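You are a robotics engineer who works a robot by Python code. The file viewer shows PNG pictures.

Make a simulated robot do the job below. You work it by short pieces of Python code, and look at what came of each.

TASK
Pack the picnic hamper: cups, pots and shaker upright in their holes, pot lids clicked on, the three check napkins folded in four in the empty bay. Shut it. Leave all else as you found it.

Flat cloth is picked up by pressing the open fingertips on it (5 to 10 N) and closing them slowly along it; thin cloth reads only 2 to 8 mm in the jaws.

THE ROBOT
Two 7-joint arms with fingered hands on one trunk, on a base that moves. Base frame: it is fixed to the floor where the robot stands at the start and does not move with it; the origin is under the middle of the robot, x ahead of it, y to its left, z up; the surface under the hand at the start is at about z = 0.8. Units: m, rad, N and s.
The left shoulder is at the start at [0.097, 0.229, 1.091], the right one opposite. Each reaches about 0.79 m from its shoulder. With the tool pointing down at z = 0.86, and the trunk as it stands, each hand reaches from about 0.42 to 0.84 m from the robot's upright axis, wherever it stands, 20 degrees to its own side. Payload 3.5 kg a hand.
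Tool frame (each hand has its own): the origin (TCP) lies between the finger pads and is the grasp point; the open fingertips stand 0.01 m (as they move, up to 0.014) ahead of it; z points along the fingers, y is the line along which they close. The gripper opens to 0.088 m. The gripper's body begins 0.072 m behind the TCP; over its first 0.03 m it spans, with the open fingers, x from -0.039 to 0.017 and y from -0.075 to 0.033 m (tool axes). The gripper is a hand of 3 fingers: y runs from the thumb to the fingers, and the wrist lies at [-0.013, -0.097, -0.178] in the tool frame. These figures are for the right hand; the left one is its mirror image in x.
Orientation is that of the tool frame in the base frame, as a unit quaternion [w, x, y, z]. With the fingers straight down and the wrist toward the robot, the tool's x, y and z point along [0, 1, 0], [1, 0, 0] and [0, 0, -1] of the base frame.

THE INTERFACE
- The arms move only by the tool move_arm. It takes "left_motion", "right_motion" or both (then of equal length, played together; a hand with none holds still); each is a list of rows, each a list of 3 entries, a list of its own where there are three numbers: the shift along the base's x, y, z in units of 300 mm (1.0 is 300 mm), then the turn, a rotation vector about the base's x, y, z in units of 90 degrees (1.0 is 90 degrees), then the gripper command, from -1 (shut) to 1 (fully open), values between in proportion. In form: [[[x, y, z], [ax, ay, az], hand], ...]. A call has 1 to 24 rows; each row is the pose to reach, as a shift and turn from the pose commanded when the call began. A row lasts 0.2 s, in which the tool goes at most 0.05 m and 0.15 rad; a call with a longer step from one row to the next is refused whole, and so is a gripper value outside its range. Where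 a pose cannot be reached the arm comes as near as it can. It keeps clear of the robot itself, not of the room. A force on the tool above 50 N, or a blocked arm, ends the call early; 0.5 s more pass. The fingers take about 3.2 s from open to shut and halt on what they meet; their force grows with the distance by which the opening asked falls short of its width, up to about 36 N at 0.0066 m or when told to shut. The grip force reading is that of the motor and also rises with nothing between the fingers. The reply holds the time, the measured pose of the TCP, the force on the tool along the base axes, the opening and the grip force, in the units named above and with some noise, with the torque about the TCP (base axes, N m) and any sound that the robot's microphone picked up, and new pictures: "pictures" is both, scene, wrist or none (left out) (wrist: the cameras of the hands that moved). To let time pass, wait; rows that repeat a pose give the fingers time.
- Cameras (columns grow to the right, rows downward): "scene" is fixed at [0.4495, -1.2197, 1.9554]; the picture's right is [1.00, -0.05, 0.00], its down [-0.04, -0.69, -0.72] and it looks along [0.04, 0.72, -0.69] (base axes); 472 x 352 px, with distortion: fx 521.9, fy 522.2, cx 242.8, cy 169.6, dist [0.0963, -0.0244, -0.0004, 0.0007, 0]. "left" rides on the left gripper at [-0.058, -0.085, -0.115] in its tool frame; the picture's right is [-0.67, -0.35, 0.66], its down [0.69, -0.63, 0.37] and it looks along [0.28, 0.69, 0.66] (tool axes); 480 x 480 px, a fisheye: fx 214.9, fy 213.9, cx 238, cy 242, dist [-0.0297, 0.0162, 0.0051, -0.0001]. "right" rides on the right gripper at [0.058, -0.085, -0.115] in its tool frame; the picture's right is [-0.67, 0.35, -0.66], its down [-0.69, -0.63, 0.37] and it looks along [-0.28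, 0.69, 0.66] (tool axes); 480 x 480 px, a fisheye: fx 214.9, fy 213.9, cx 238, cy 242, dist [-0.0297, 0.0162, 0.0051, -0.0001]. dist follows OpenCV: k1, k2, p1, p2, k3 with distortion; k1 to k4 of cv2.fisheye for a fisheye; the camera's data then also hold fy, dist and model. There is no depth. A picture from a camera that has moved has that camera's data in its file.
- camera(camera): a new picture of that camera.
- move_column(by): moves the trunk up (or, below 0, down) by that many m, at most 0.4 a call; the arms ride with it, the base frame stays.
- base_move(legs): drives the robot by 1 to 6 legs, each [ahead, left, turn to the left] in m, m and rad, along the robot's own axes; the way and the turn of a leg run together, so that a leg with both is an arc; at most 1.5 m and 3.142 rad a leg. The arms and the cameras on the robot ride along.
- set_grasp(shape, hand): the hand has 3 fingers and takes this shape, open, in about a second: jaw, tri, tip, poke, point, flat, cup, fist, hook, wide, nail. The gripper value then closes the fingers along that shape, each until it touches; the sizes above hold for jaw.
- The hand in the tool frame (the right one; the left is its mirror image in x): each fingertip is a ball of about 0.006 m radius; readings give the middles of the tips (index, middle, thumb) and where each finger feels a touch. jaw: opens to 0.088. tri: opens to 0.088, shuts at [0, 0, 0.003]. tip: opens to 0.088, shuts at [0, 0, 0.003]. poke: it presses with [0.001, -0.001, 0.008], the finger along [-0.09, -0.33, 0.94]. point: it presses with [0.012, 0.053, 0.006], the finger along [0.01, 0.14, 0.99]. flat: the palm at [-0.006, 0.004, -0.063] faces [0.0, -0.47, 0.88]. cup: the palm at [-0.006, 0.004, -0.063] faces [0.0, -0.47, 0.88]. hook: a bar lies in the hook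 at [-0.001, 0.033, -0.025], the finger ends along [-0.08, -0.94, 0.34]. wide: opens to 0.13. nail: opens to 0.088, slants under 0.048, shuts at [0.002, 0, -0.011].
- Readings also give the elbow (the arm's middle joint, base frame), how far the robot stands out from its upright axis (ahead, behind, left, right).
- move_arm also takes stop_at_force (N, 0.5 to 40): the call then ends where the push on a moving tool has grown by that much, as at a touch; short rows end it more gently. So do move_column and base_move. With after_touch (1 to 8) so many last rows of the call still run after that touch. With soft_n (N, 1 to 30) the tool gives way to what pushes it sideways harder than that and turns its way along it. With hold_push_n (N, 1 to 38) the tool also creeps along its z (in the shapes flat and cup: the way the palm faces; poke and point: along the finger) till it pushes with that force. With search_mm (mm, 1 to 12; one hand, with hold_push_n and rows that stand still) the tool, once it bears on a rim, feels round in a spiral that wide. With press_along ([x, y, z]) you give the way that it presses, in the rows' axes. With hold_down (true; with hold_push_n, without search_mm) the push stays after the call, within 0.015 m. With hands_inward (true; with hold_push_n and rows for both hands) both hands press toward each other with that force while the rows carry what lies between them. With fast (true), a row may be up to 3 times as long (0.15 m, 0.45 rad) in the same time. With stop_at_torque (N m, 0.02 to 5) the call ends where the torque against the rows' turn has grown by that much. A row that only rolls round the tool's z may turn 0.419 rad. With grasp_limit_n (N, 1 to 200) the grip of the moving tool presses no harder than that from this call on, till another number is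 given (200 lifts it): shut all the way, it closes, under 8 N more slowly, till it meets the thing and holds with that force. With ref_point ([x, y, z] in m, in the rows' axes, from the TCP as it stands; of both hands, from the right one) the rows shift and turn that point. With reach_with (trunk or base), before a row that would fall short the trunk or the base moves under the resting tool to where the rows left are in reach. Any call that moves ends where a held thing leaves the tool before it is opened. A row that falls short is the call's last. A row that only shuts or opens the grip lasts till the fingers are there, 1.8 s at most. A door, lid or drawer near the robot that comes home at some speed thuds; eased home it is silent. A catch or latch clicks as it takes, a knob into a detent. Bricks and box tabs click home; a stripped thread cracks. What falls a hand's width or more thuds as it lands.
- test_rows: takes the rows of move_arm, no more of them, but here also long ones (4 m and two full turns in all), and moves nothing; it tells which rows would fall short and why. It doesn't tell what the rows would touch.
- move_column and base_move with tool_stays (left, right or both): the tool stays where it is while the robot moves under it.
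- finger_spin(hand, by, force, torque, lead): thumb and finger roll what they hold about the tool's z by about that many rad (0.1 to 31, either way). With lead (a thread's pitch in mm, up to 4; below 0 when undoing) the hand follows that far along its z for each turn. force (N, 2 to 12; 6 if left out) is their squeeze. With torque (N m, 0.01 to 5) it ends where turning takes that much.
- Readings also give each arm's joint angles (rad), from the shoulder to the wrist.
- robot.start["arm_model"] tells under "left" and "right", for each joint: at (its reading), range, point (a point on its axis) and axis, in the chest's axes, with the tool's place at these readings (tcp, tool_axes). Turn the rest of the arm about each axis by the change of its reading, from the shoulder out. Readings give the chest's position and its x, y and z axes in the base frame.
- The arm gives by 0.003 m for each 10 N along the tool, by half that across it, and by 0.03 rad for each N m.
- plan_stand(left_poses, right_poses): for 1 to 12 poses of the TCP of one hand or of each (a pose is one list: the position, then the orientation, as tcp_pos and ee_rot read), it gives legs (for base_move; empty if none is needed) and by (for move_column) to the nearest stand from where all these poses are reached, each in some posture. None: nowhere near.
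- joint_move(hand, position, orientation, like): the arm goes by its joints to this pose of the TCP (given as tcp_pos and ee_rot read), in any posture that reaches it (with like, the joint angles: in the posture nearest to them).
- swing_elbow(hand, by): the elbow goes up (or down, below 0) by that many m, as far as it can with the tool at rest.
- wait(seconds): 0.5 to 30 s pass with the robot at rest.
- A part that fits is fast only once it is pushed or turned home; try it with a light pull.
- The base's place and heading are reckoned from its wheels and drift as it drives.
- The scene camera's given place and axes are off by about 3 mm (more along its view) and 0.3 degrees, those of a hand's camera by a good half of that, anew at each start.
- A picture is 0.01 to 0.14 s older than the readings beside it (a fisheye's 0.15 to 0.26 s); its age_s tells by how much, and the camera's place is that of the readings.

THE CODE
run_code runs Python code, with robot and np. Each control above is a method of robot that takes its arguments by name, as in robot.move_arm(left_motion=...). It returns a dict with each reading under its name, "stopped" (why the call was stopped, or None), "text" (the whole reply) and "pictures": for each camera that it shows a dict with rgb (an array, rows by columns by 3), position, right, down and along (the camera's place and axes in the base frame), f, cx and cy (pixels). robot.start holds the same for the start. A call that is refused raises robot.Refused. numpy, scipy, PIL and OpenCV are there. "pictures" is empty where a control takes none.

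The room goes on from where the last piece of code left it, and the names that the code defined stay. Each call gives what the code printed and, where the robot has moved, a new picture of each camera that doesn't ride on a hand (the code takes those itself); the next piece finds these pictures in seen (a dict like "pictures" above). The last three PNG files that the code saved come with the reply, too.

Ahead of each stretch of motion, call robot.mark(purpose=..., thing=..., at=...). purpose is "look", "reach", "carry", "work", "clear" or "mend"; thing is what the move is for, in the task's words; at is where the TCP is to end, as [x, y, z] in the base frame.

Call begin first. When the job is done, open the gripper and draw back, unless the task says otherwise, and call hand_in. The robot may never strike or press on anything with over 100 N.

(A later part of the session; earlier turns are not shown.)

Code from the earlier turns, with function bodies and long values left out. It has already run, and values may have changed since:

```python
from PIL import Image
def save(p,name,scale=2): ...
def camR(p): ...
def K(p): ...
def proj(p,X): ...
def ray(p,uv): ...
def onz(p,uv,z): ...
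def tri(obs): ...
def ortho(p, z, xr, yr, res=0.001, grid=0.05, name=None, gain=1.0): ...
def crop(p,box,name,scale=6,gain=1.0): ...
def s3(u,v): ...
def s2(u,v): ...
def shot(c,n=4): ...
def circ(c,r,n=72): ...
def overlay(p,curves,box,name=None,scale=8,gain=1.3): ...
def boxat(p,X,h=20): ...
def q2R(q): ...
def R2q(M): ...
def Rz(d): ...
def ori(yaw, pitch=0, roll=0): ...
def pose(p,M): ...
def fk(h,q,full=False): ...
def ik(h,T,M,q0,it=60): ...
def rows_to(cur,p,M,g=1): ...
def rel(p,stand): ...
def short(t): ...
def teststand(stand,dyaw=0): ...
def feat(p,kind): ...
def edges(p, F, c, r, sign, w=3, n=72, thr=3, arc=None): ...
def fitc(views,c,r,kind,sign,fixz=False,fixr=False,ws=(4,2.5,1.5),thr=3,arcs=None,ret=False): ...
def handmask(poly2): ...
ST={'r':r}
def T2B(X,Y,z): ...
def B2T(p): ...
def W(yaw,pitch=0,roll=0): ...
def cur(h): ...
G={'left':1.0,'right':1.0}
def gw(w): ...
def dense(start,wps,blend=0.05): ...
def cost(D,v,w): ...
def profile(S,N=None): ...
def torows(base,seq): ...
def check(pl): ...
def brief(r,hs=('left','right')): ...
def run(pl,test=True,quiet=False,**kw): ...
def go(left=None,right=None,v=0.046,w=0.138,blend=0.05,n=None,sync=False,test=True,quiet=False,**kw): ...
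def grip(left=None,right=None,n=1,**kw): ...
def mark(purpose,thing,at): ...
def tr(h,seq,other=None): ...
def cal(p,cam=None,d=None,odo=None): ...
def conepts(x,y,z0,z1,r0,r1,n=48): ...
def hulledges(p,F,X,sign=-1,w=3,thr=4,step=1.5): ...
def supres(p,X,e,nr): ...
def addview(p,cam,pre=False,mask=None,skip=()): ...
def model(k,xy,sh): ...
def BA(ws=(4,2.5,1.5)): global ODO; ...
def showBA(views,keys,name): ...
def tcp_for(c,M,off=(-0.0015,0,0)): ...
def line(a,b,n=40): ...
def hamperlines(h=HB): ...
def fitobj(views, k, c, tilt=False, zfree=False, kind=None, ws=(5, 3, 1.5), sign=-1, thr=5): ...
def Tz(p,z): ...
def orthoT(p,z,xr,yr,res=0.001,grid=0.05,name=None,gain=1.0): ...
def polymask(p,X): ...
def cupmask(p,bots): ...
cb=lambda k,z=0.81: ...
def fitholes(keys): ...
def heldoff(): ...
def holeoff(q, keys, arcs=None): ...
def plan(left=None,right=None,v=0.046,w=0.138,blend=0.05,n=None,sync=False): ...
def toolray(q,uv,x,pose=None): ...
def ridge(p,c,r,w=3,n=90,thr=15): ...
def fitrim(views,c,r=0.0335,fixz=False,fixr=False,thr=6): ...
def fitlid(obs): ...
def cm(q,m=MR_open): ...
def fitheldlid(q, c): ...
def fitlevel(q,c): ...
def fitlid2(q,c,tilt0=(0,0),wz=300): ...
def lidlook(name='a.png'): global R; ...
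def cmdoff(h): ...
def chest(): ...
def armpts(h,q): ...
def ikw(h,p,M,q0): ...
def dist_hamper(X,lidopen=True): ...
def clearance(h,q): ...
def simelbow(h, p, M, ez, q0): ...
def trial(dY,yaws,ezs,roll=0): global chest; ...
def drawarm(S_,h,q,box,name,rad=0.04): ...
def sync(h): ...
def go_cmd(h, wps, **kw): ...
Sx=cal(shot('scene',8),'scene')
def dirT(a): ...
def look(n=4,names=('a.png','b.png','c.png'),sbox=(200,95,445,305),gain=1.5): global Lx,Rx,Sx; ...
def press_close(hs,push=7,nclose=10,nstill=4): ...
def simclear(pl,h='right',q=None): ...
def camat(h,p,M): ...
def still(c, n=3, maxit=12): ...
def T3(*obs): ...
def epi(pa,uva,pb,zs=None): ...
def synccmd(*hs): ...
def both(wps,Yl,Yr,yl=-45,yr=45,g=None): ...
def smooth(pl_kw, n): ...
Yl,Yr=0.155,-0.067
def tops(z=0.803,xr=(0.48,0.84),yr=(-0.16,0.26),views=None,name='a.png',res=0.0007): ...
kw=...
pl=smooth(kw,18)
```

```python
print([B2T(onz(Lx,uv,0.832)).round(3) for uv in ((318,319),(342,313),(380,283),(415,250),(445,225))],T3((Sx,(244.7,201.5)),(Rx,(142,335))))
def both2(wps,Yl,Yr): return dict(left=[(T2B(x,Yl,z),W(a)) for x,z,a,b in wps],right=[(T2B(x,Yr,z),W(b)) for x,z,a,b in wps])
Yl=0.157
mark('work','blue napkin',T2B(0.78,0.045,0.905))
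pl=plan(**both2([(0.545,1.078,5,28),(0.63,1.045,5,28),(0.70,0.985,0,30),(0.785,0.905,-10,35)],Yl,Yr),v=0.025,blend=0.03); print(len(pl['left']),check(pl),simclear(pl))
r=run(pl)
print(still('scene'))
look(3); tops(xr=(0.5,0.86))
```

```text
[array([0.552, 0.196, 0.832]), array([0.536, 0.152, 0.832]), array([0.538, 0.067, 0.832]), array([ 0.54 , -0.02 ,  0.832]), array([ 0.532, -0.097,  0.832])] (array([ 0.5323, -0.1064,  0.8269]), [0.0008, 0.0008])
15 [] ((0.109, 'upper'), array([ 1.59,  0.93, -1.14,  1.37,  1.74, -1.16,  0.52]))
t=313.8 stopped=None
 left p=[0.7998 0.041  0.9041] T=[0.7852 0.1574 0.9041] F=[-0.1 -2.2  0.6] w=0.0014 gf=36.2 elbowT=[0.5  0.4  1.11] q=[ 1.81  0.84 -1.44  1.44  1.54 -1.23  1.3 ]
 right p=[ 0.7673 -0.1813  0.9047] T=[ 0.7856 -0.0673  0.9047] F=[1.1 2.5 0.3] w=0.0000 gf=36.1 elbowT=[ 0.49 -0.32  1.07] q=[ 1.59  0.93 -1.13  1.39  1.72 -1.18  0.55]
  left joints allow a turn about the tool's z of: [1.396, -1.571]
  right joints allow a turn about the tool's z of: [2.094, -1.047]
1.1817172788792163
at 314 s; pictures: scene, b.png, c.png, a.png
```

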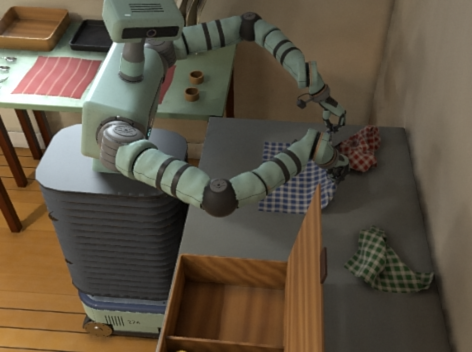

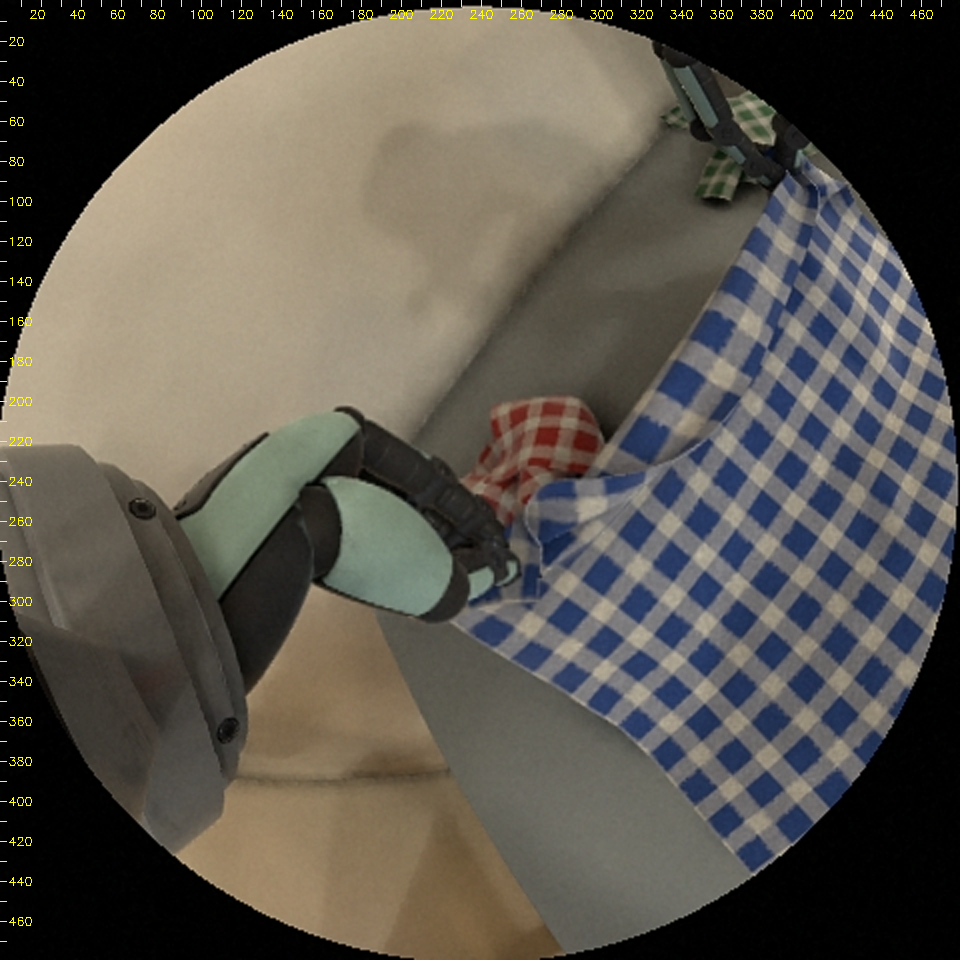

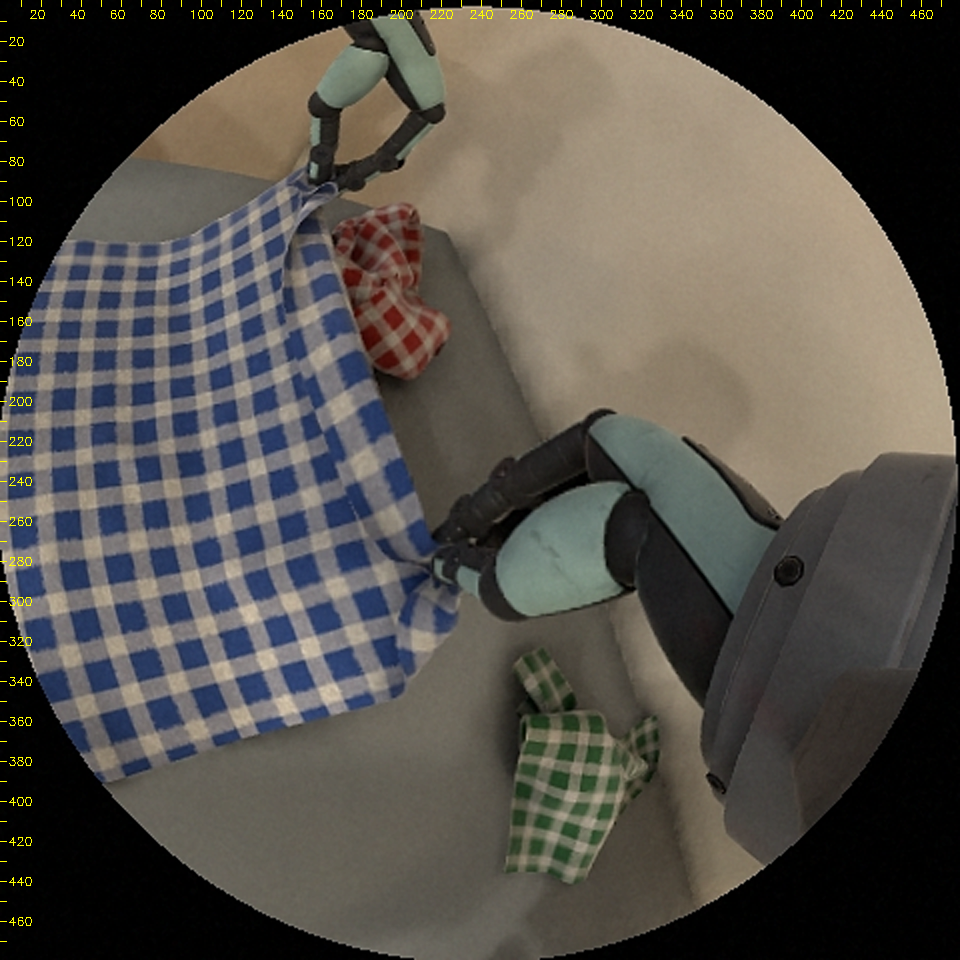

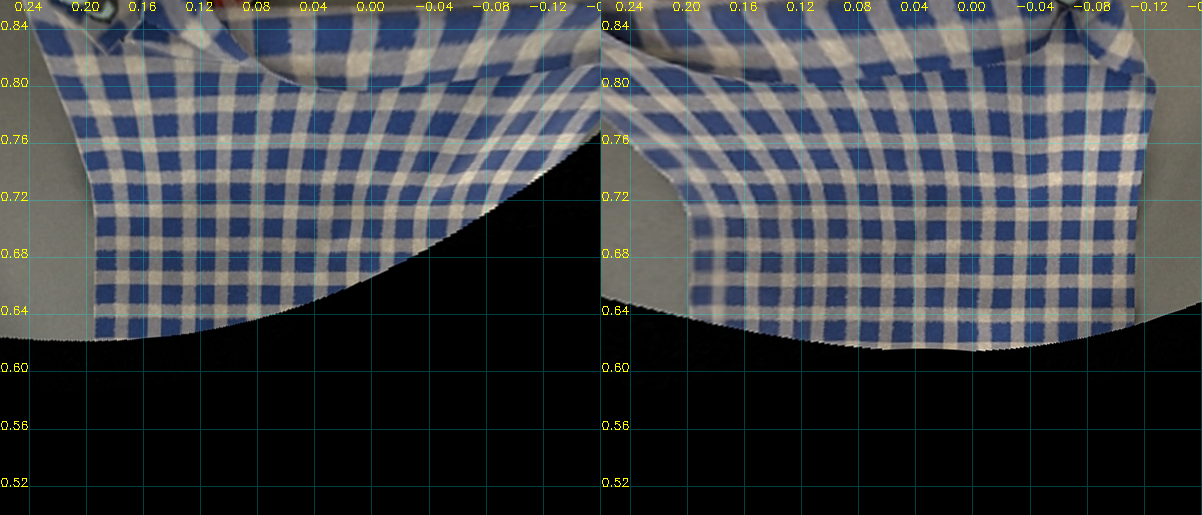

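```python
orthoT(Sx,0.802,(0.52,0.82),(-0.16,0.26),0.0005,0.02,'b.png',1.5)
crop(Sx,(245,130,335,220),'c.png',10,1.5);
print(B2T(onz(Sx,(257.3,209.8),0.802)),B2T(onz(Sx,(264,142),0.802)),B2T(onz(Sx,(305,214),0.802)))
```

```text
[ 0.57093663 -0.11311571  0.802     ] [0.57303957 0.19217195 0.802     ] [ 0.71078774 -0.1176714   0.802     ]
at 314 s; pictures: b.png, c.png
```

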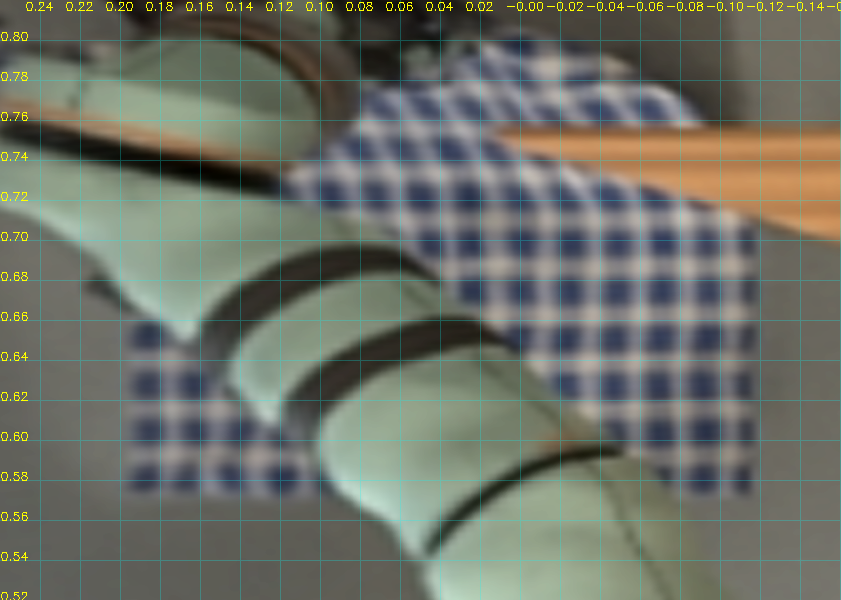

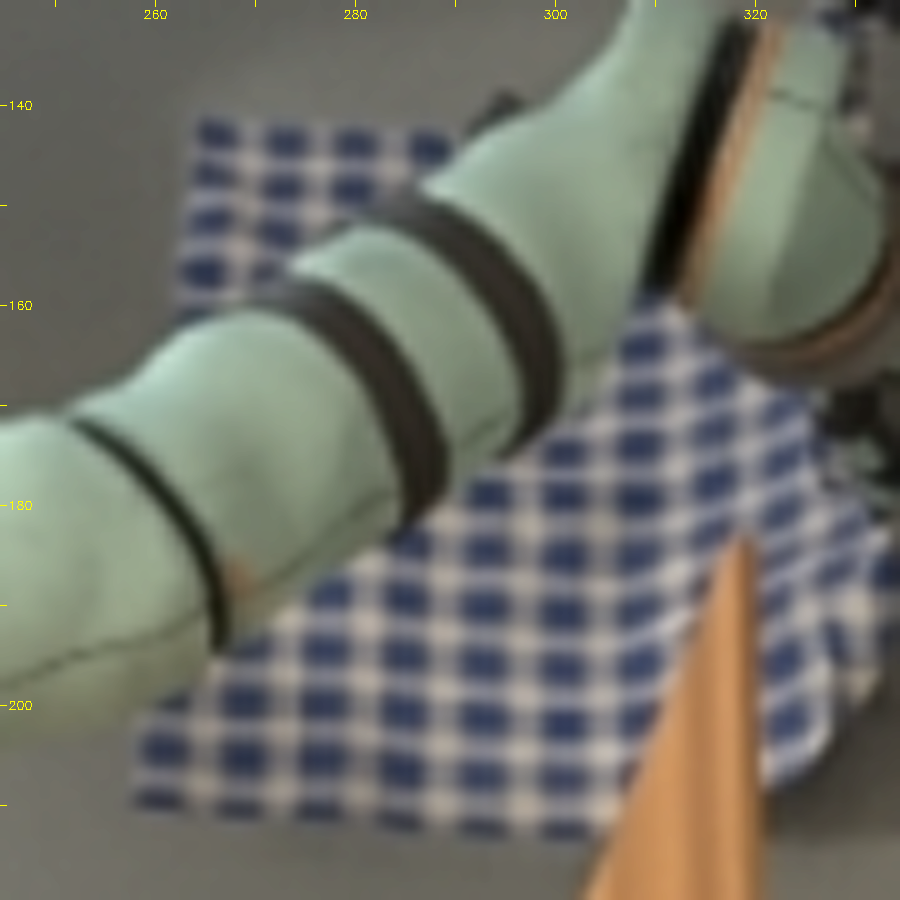

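```python
mark('work','blue napkin',T2B(0.61,0.045,0.82))
pl=plan(**both2([(0.74,0.918,-18,38),(0.68,0.903,-30,42),(0.632,0.86,-40,45),(0.611,0.826,-45,45)],Yl,Yr),v=0.02,blend=0.025); print(len(pl['left']),check(pl),simclear(pl))
r=run(pl)
print(still('scene'))
look(3); tops(z=0.806,xr=(0.5,0.80))
```

```text
13 [] ((0.066, 'fore'), array([ 1.3 ,  1.22, -1.15,  2.13,  1.38, -1.02,  0.82]))
t=316.9 stopped=None
 left p=[0.6277 0.0662 0.8266] T=[0.6113 0.1572 0.8266] F=[ 0.9 -0.7  2.2] w=0.0014 gf=36.1 elbowT=[0.45 0.5  1.07] q=[ 1.54  1.15 -1.41  2.11  1.3  -0.95  0.98]
 right p=[ 0.5945 -0.1553  0.8258] T=[ 0.6108 -0.0668  0.8258] F=[-1.   1.4  0.1] w=0.0000 gf=36.1 elbowT=[ 0.42 -0.4   1.04] q=[ 1.31  1.23 -1.16  2.14  1.37 -1.03  0.83]
  left joints allow a turn about the tool's z of: [2.094, -1.396]
  right joints allow a turn about the tool's z of: [1.396, -2.094]
1.2882859137281517
at 317 s; pictures: scene, b.png, c.png, a.png
```

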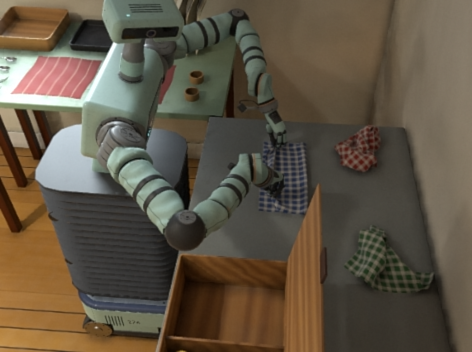

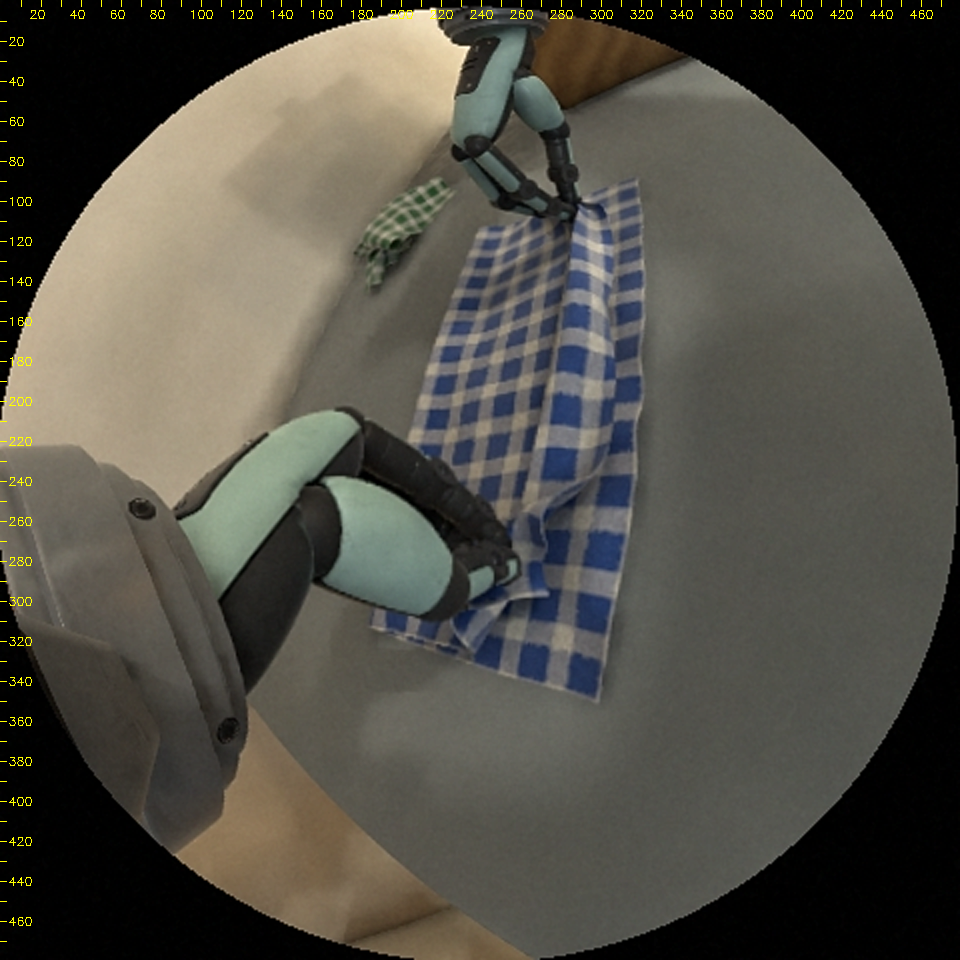

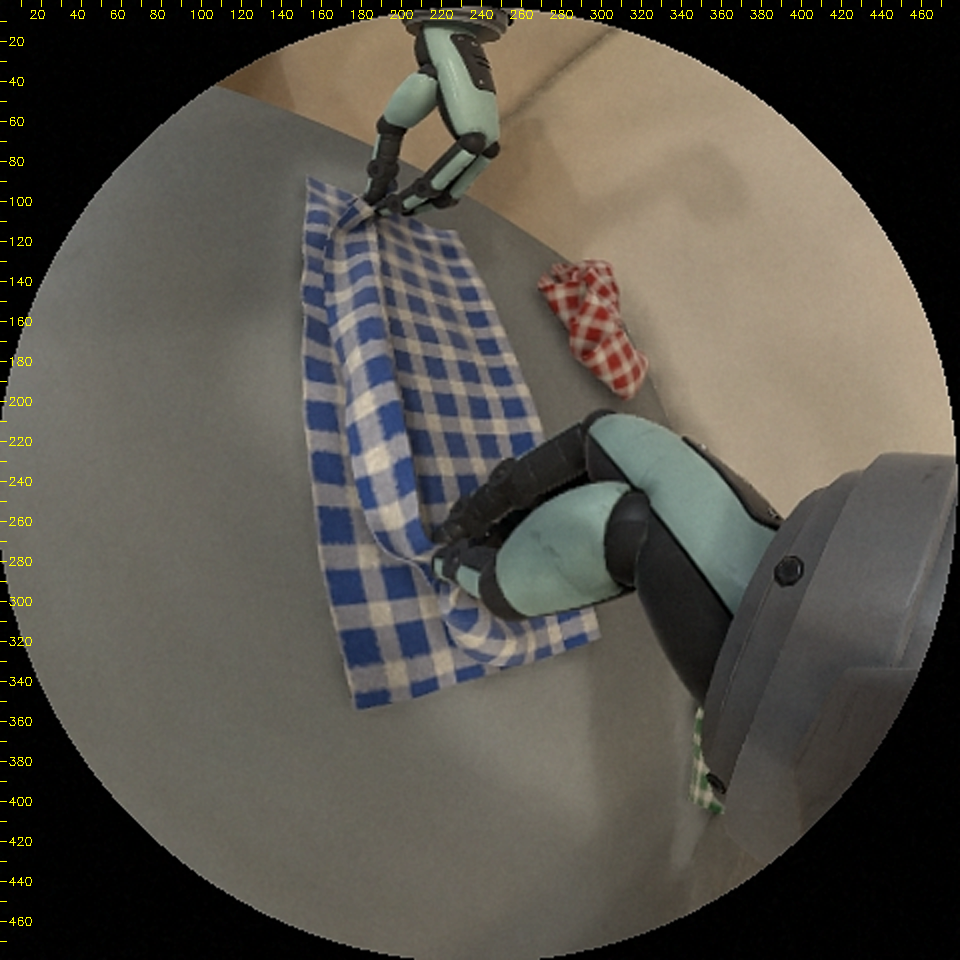

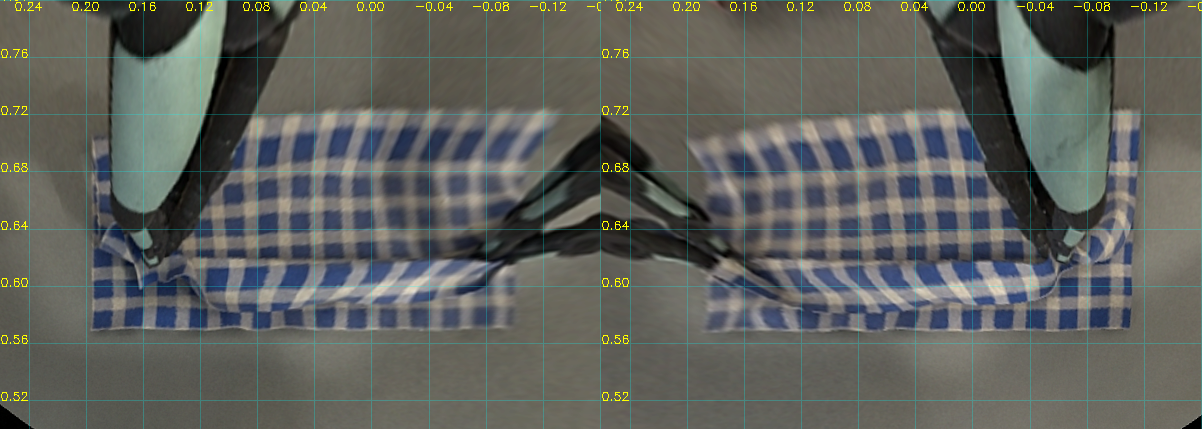

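```python
look(84)
brief(ST['r'])
```

```text
t=316.9 stopped=None
 left p=[0.6277 0.0662 0.8266] T=[0.6113 0.1572 0.8266] F=[ 0.9 -0.7  2.2] w=0.0014 gf=36.1 elbowT=[0.45 0.5  1.07] q=[ 1.54  1.15 -1.41  2.11  1.3  -0.95  0.98]
 right p=[ 0.5945 -0.1553  0.8258] T=[ 0.6108 -0.0668  0.8258] F=[-1.   1.4  0.1] w=0.0000 gf=36.1 elbowT=[ 0.42 -0.4   1.04] q=[ 1.31  1.23 -1.16  2.14  1.37 -1.03  0.83]
  left joints allow a turn about the tool's z of: [2.094, -1.396]
  right joints allow a turn about the tool's z of: [1.396, -2.094]
at 317 s; pictures: a.png, b.png, c.png
```

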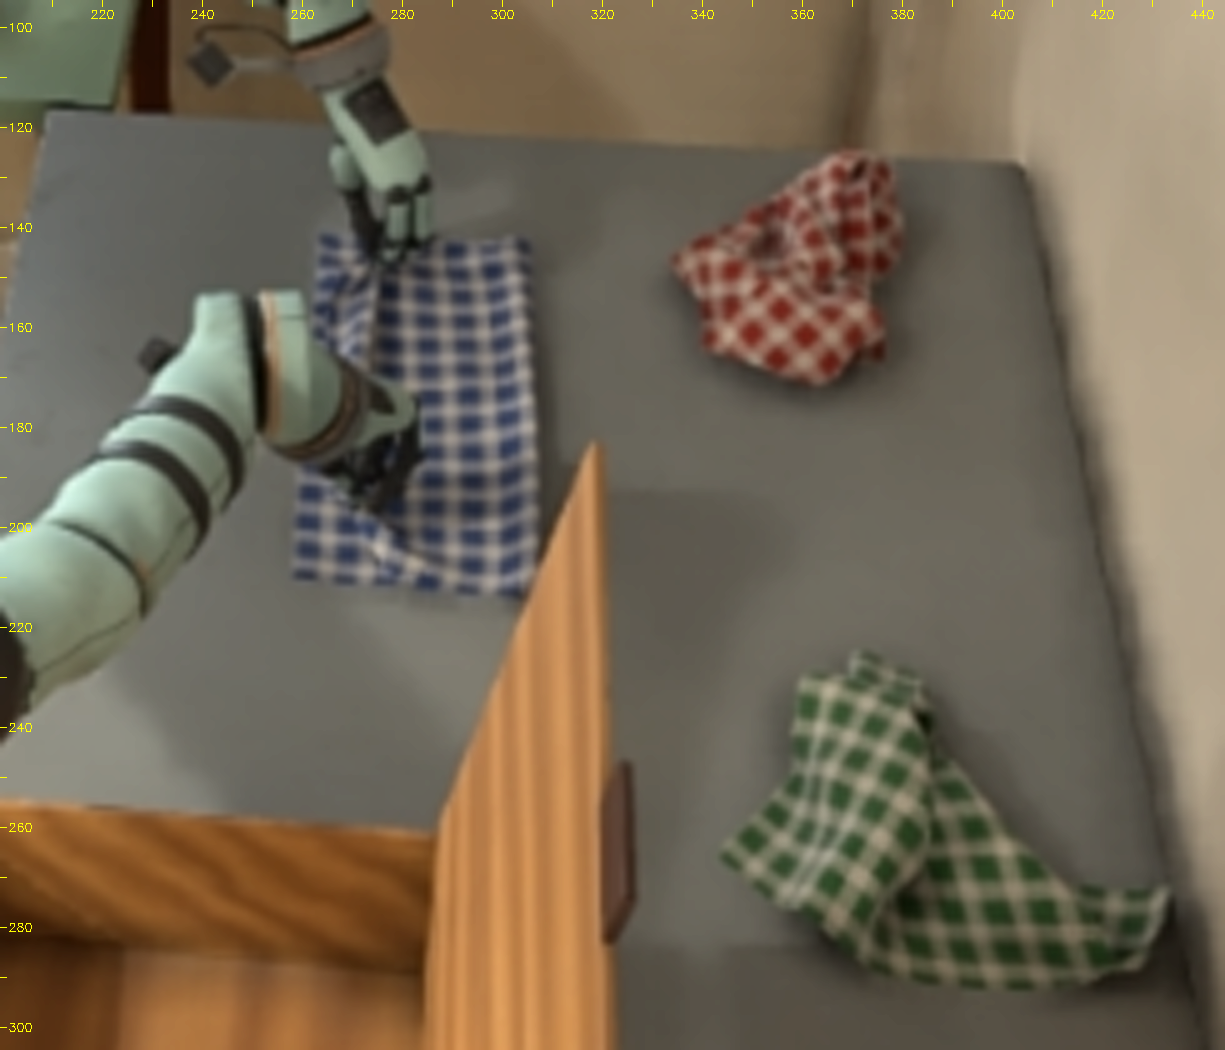

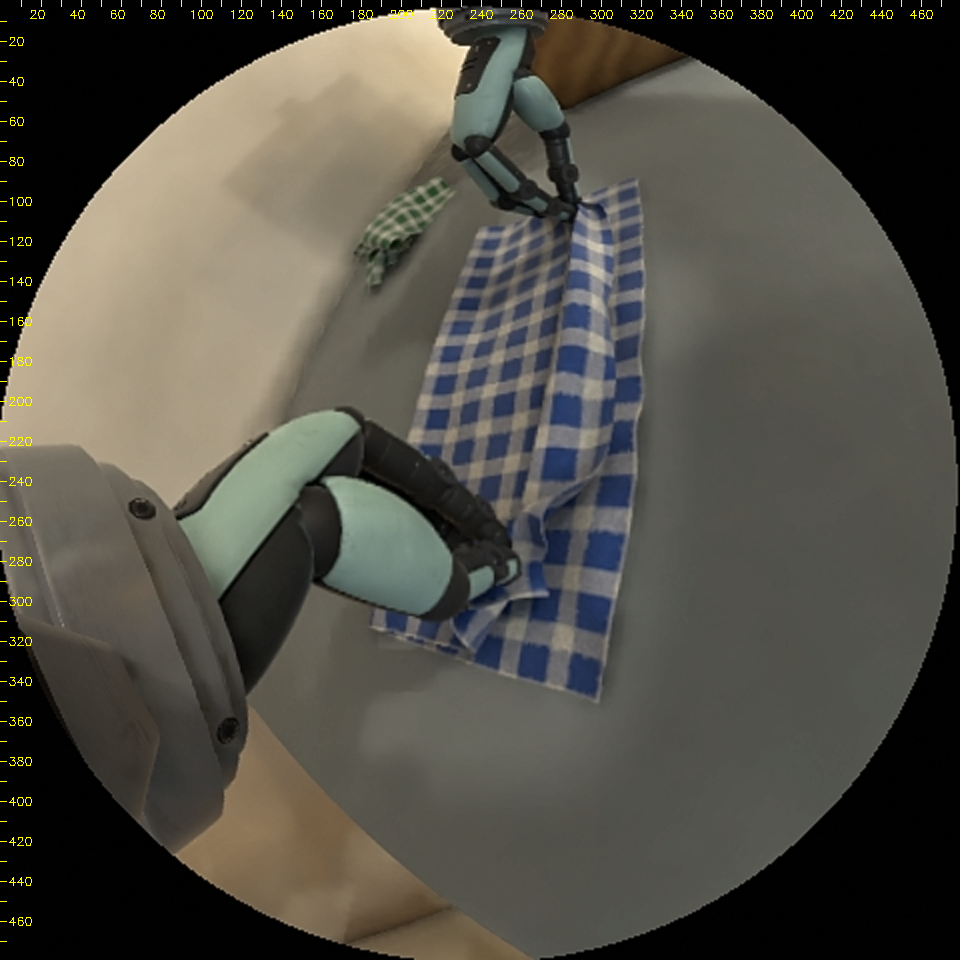

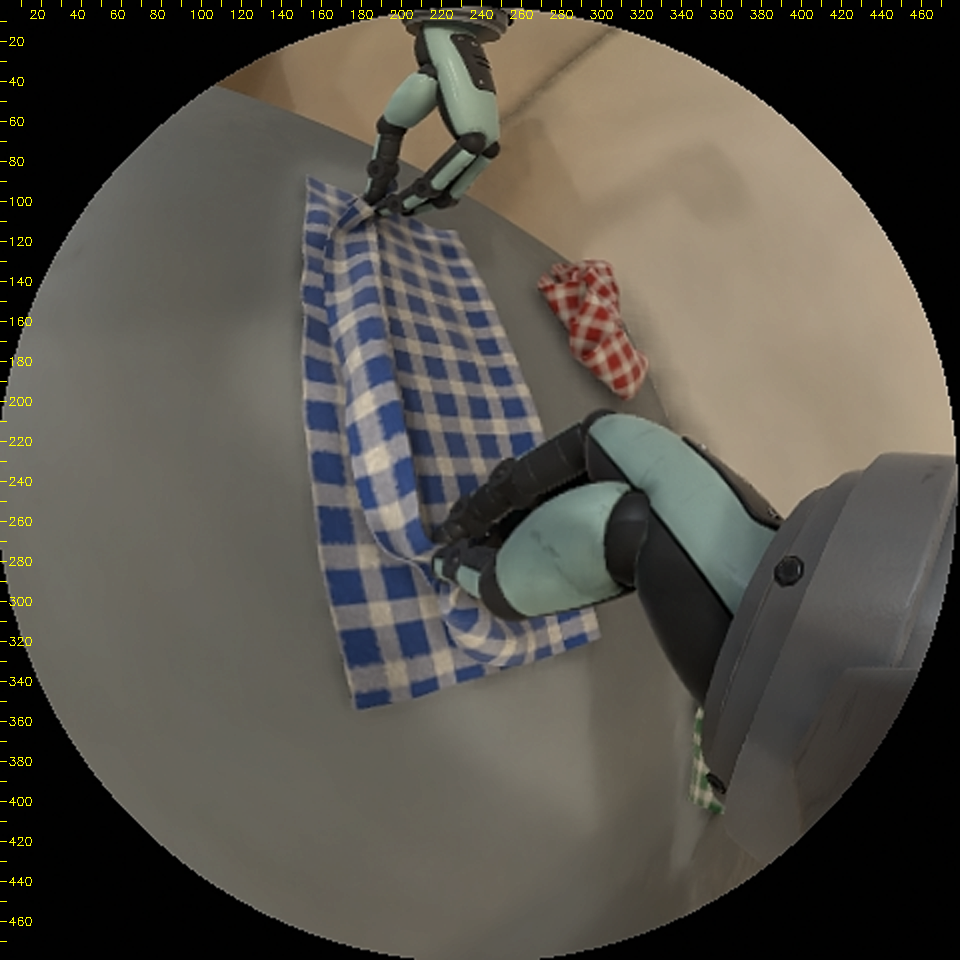

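```python
crop(Lx,(190,220,330,360),'a.png',7,1.6)
crop(Rx,(160,220,310,370),'b.png',7,1.6)
tops(z=0.803,xr=(0.52,0.78),yr=(-0.16,0.24),name='c.png',res=0.0005)
print(G)
```

```text
{'left': -1.0, 'right': -1.0}
at 317 s; pictures: a.png, b.png, c.png
```

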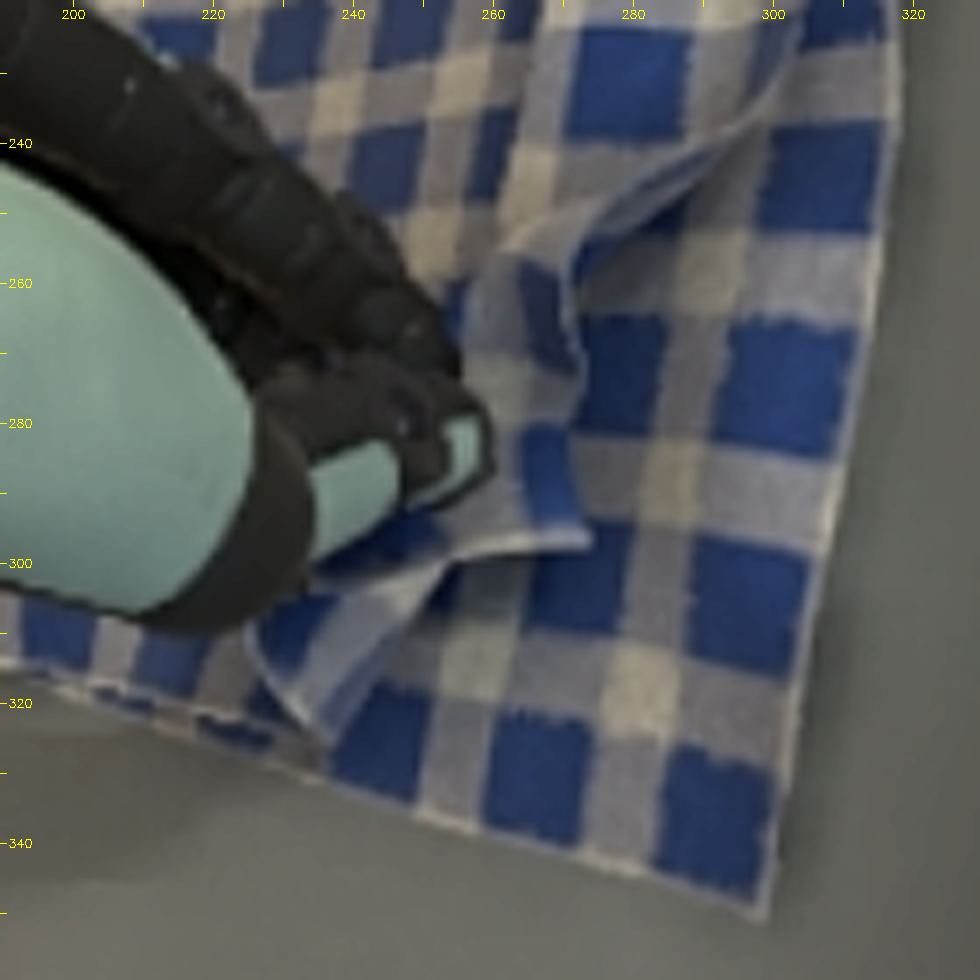

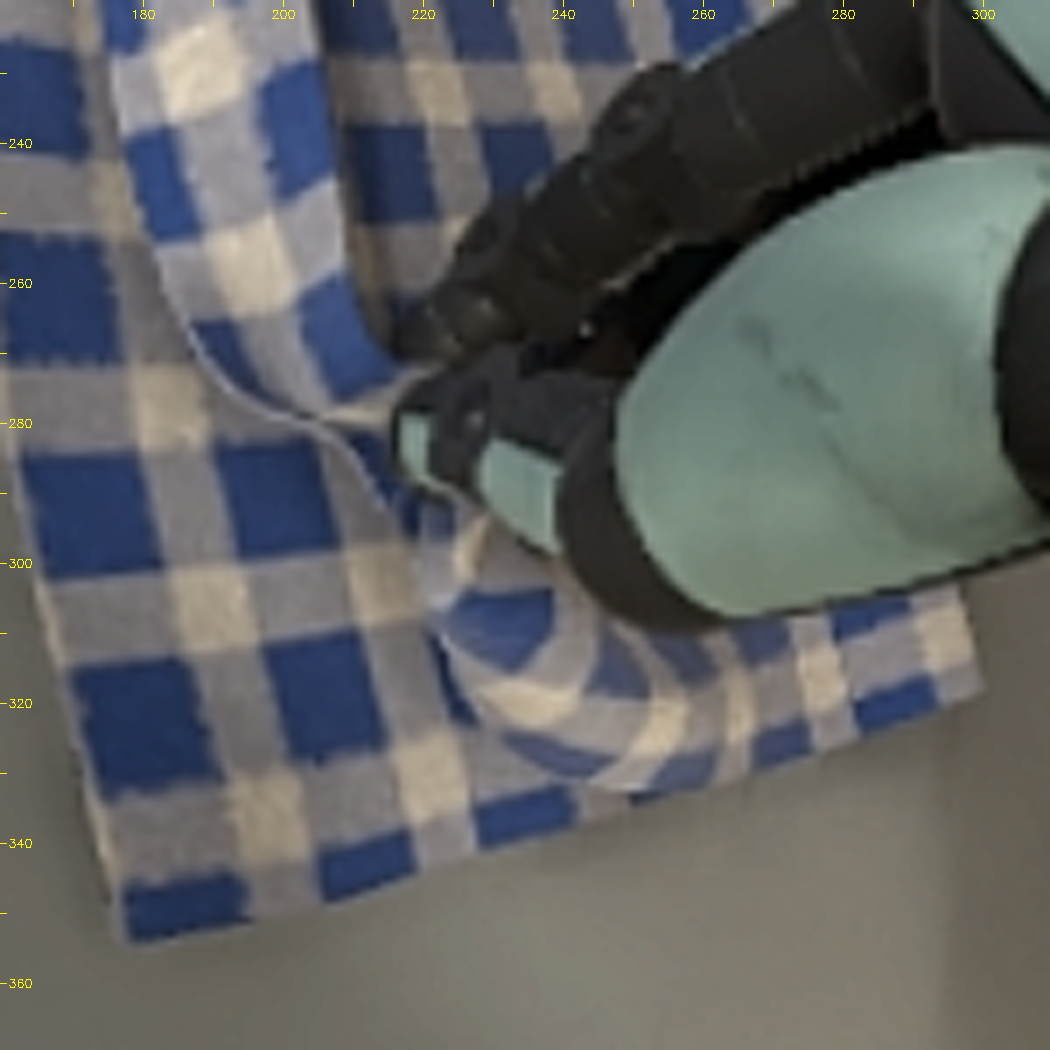

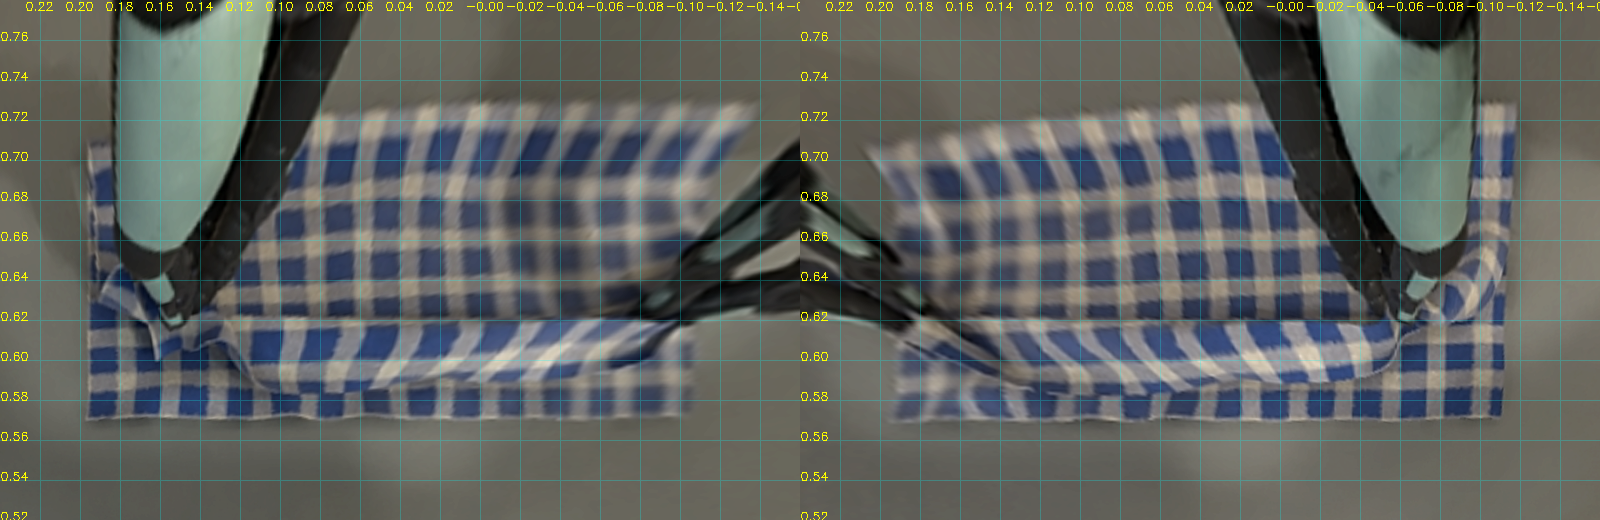

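```python
mark('work','blue check napkin',T2B(0.60,0.165,0.815))
L=[(T2B(0.607,0.159,0.815),W(-45),-1)]
R=[(T2B(0.607,-0.071,0.815),W(45),-1)]
pl=plan(left=L,right=R,n=2)
g1=gw(0.034)
for h,(x,y),yaw,sy in (('left',(0.607,0.159),-45,1),('right',(0.607,-0.071),45,-1)):
    n=7
    for i in range(1,n+1):
        s=i/n
        pl[h].append((T2B(x-0.011*s,y+sy*0.011*s,0.815),W(yaw),-1+(g1+1)*s))
    pl[h].append((T2B(x-0.011,y+sy*0.011,0.815),W(yaw),g1))
run(pl,test=False)
look(4)
crop(Lx,(170,200,350,380),'a.png',5,1.6)
crop(Rx,(140,200,320,380),'b.png',5,1.6)
tops(z=0.803,xr=(0.52,0.78),yr=(-0.16,0.24),name='c.png',res=0.0005)
```

```text
t=319.9 stopped=None
 left p=[0.6142 0.0806 0.8152] T=[0.5958 0.1695 0.8152] F=[0.7 0.1 1.1] w=0.0329 gf=0.1 elbowT=[0.44 0.51 1.07] q=[ 1.5   1.19 -1.41  2.16  1.25 -0.93  1.  ]
 right p=[ 0.5777 -0.1679  0.8148] T=[ 0.596  -0.0817  0.8148] F=[-0.9 -0.2  0.3] w=0.0318 gf=0.0 elbowT=[ 0.4  -0.41  1.04] q=[ 1.25  1.28 -1.15  2.19  1.33 -0.99  0.83]
  left joints allow a turn about the tool's z of: [2.443, -1.396]
  right joints allow a turn about the tool's z of: [1.396, -4.712]
at 320 s; pictures: scene, a.png, b.png, c.png
```

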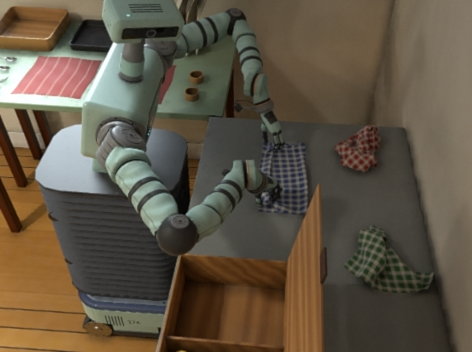

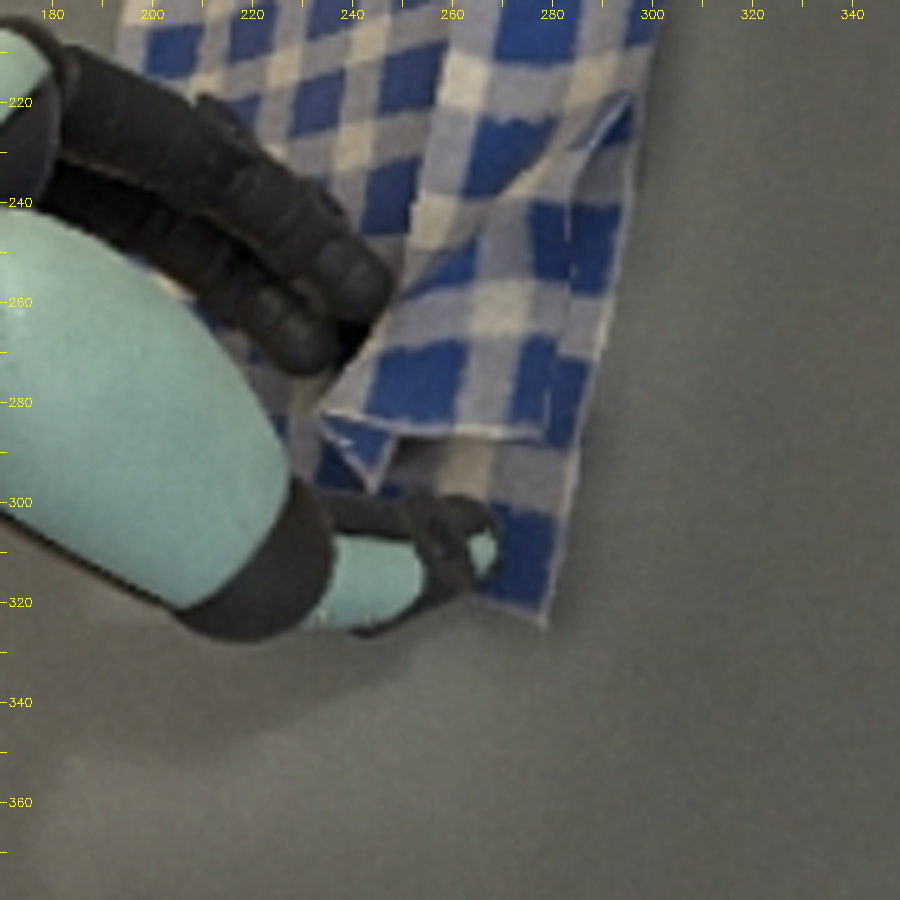

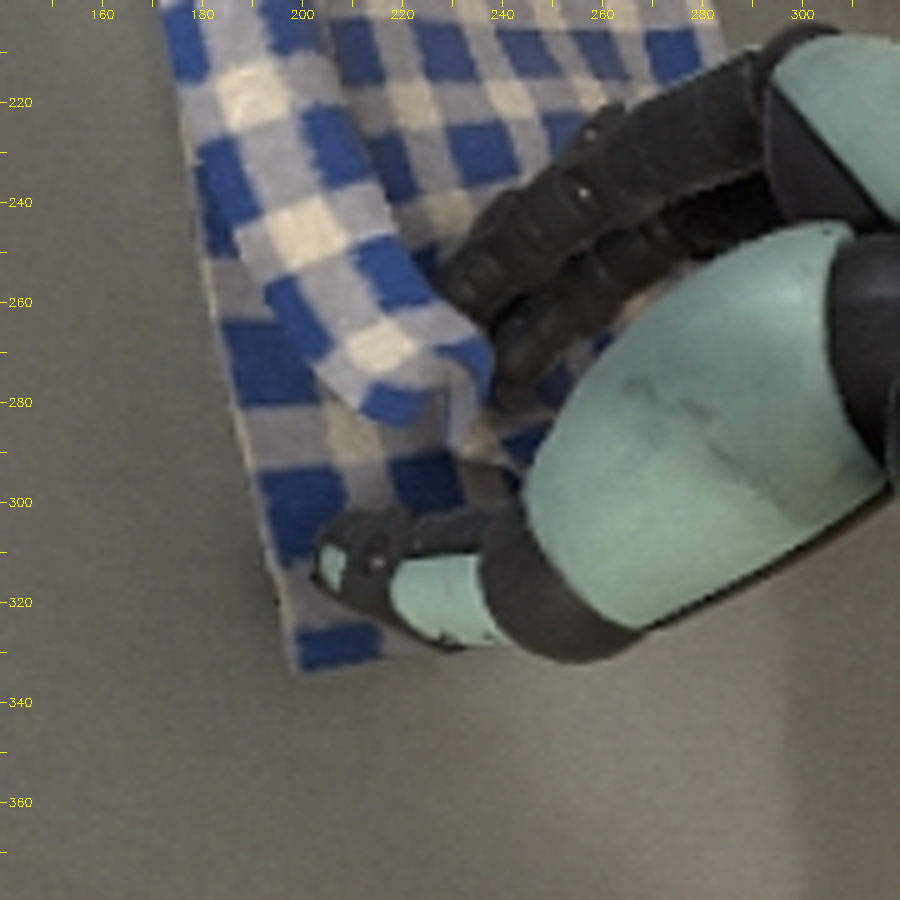

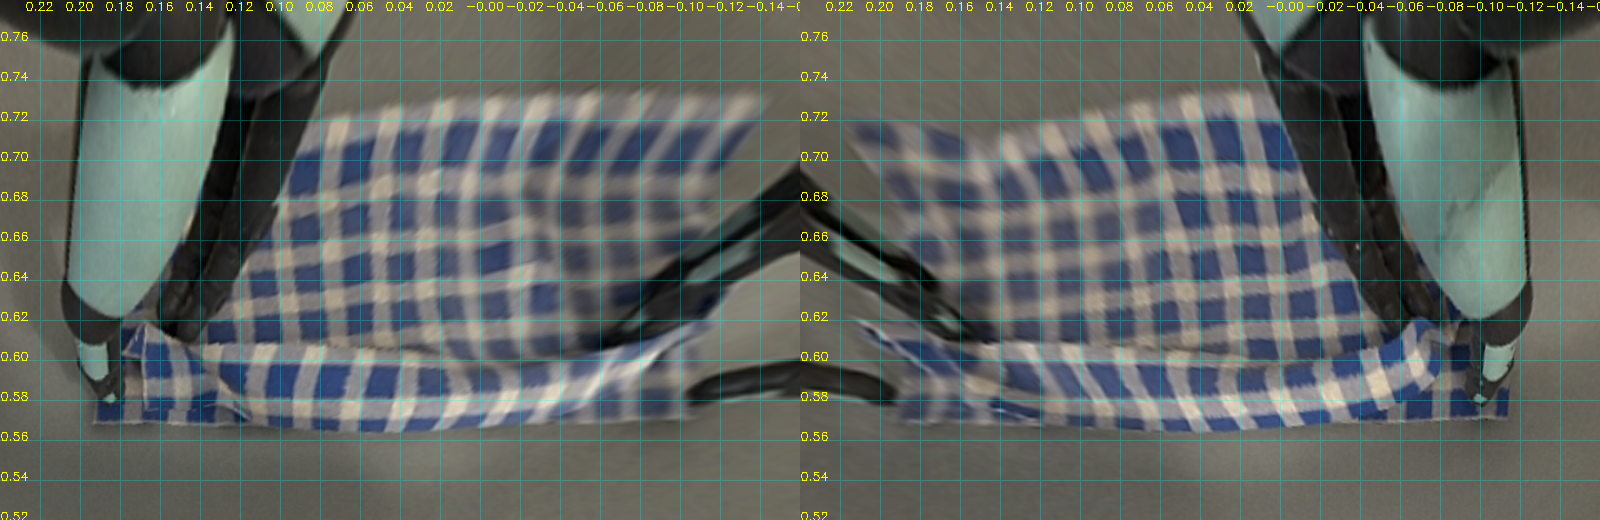

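```python
mark('clear','blue check napkin',T2B(0.60,0.17,0.88))
go(left=[(T2B(0.600,0.168,0.84),W(-45)),(T2B(0.615,0.165,0.885),W(-45))],right=[(T2B(0.600,-0.08,0.84),W(45)),(T2B(0.615,-0.078,0.885),W(45))],v=0.025)
still('left')
look(4)
crop(Lx,(130,80,400,400),'a.png',3,1.6)
crop(Rx,(80,80,350,400),'b.png',3,1.6)
tops(z=0.803,xr=(0.52,0.78),yr=(-0.16,0.24),name='c.png',res=0.0005)
```

```text
t=321.3 stopped=None
 left p=[0.6319 0.0736 0.8847] T=[0.6144 0.1651 0.8847] F=[-0.9 -0.3  0.4] w=0.0333 gf=0.1 elbowT=[0.44 0.5  1.11] q=[ 1.66  1.22 -1.37  2.13  1.52 -1.    0.91]
 right p=[ 0.5971 -0.1673  0.8857] T=[ 0.6151 -0.0783  0.8857] F=[-0.1 -0.1  0. ] w=0.0318 gf=0.0 elbowT=[ 0.41 -0.41  1.08] q=[ 1.43  1.31 -1.11  2.15  1.6  -1.09  0.77]
  left joints allow a turn about the tool's z of: [1.745, -2.269]
  right joints allow a turn about the tool's z of: [2.269, -1.745]
at 321 s; pictures: scene, a.png, b.png, c.png
```

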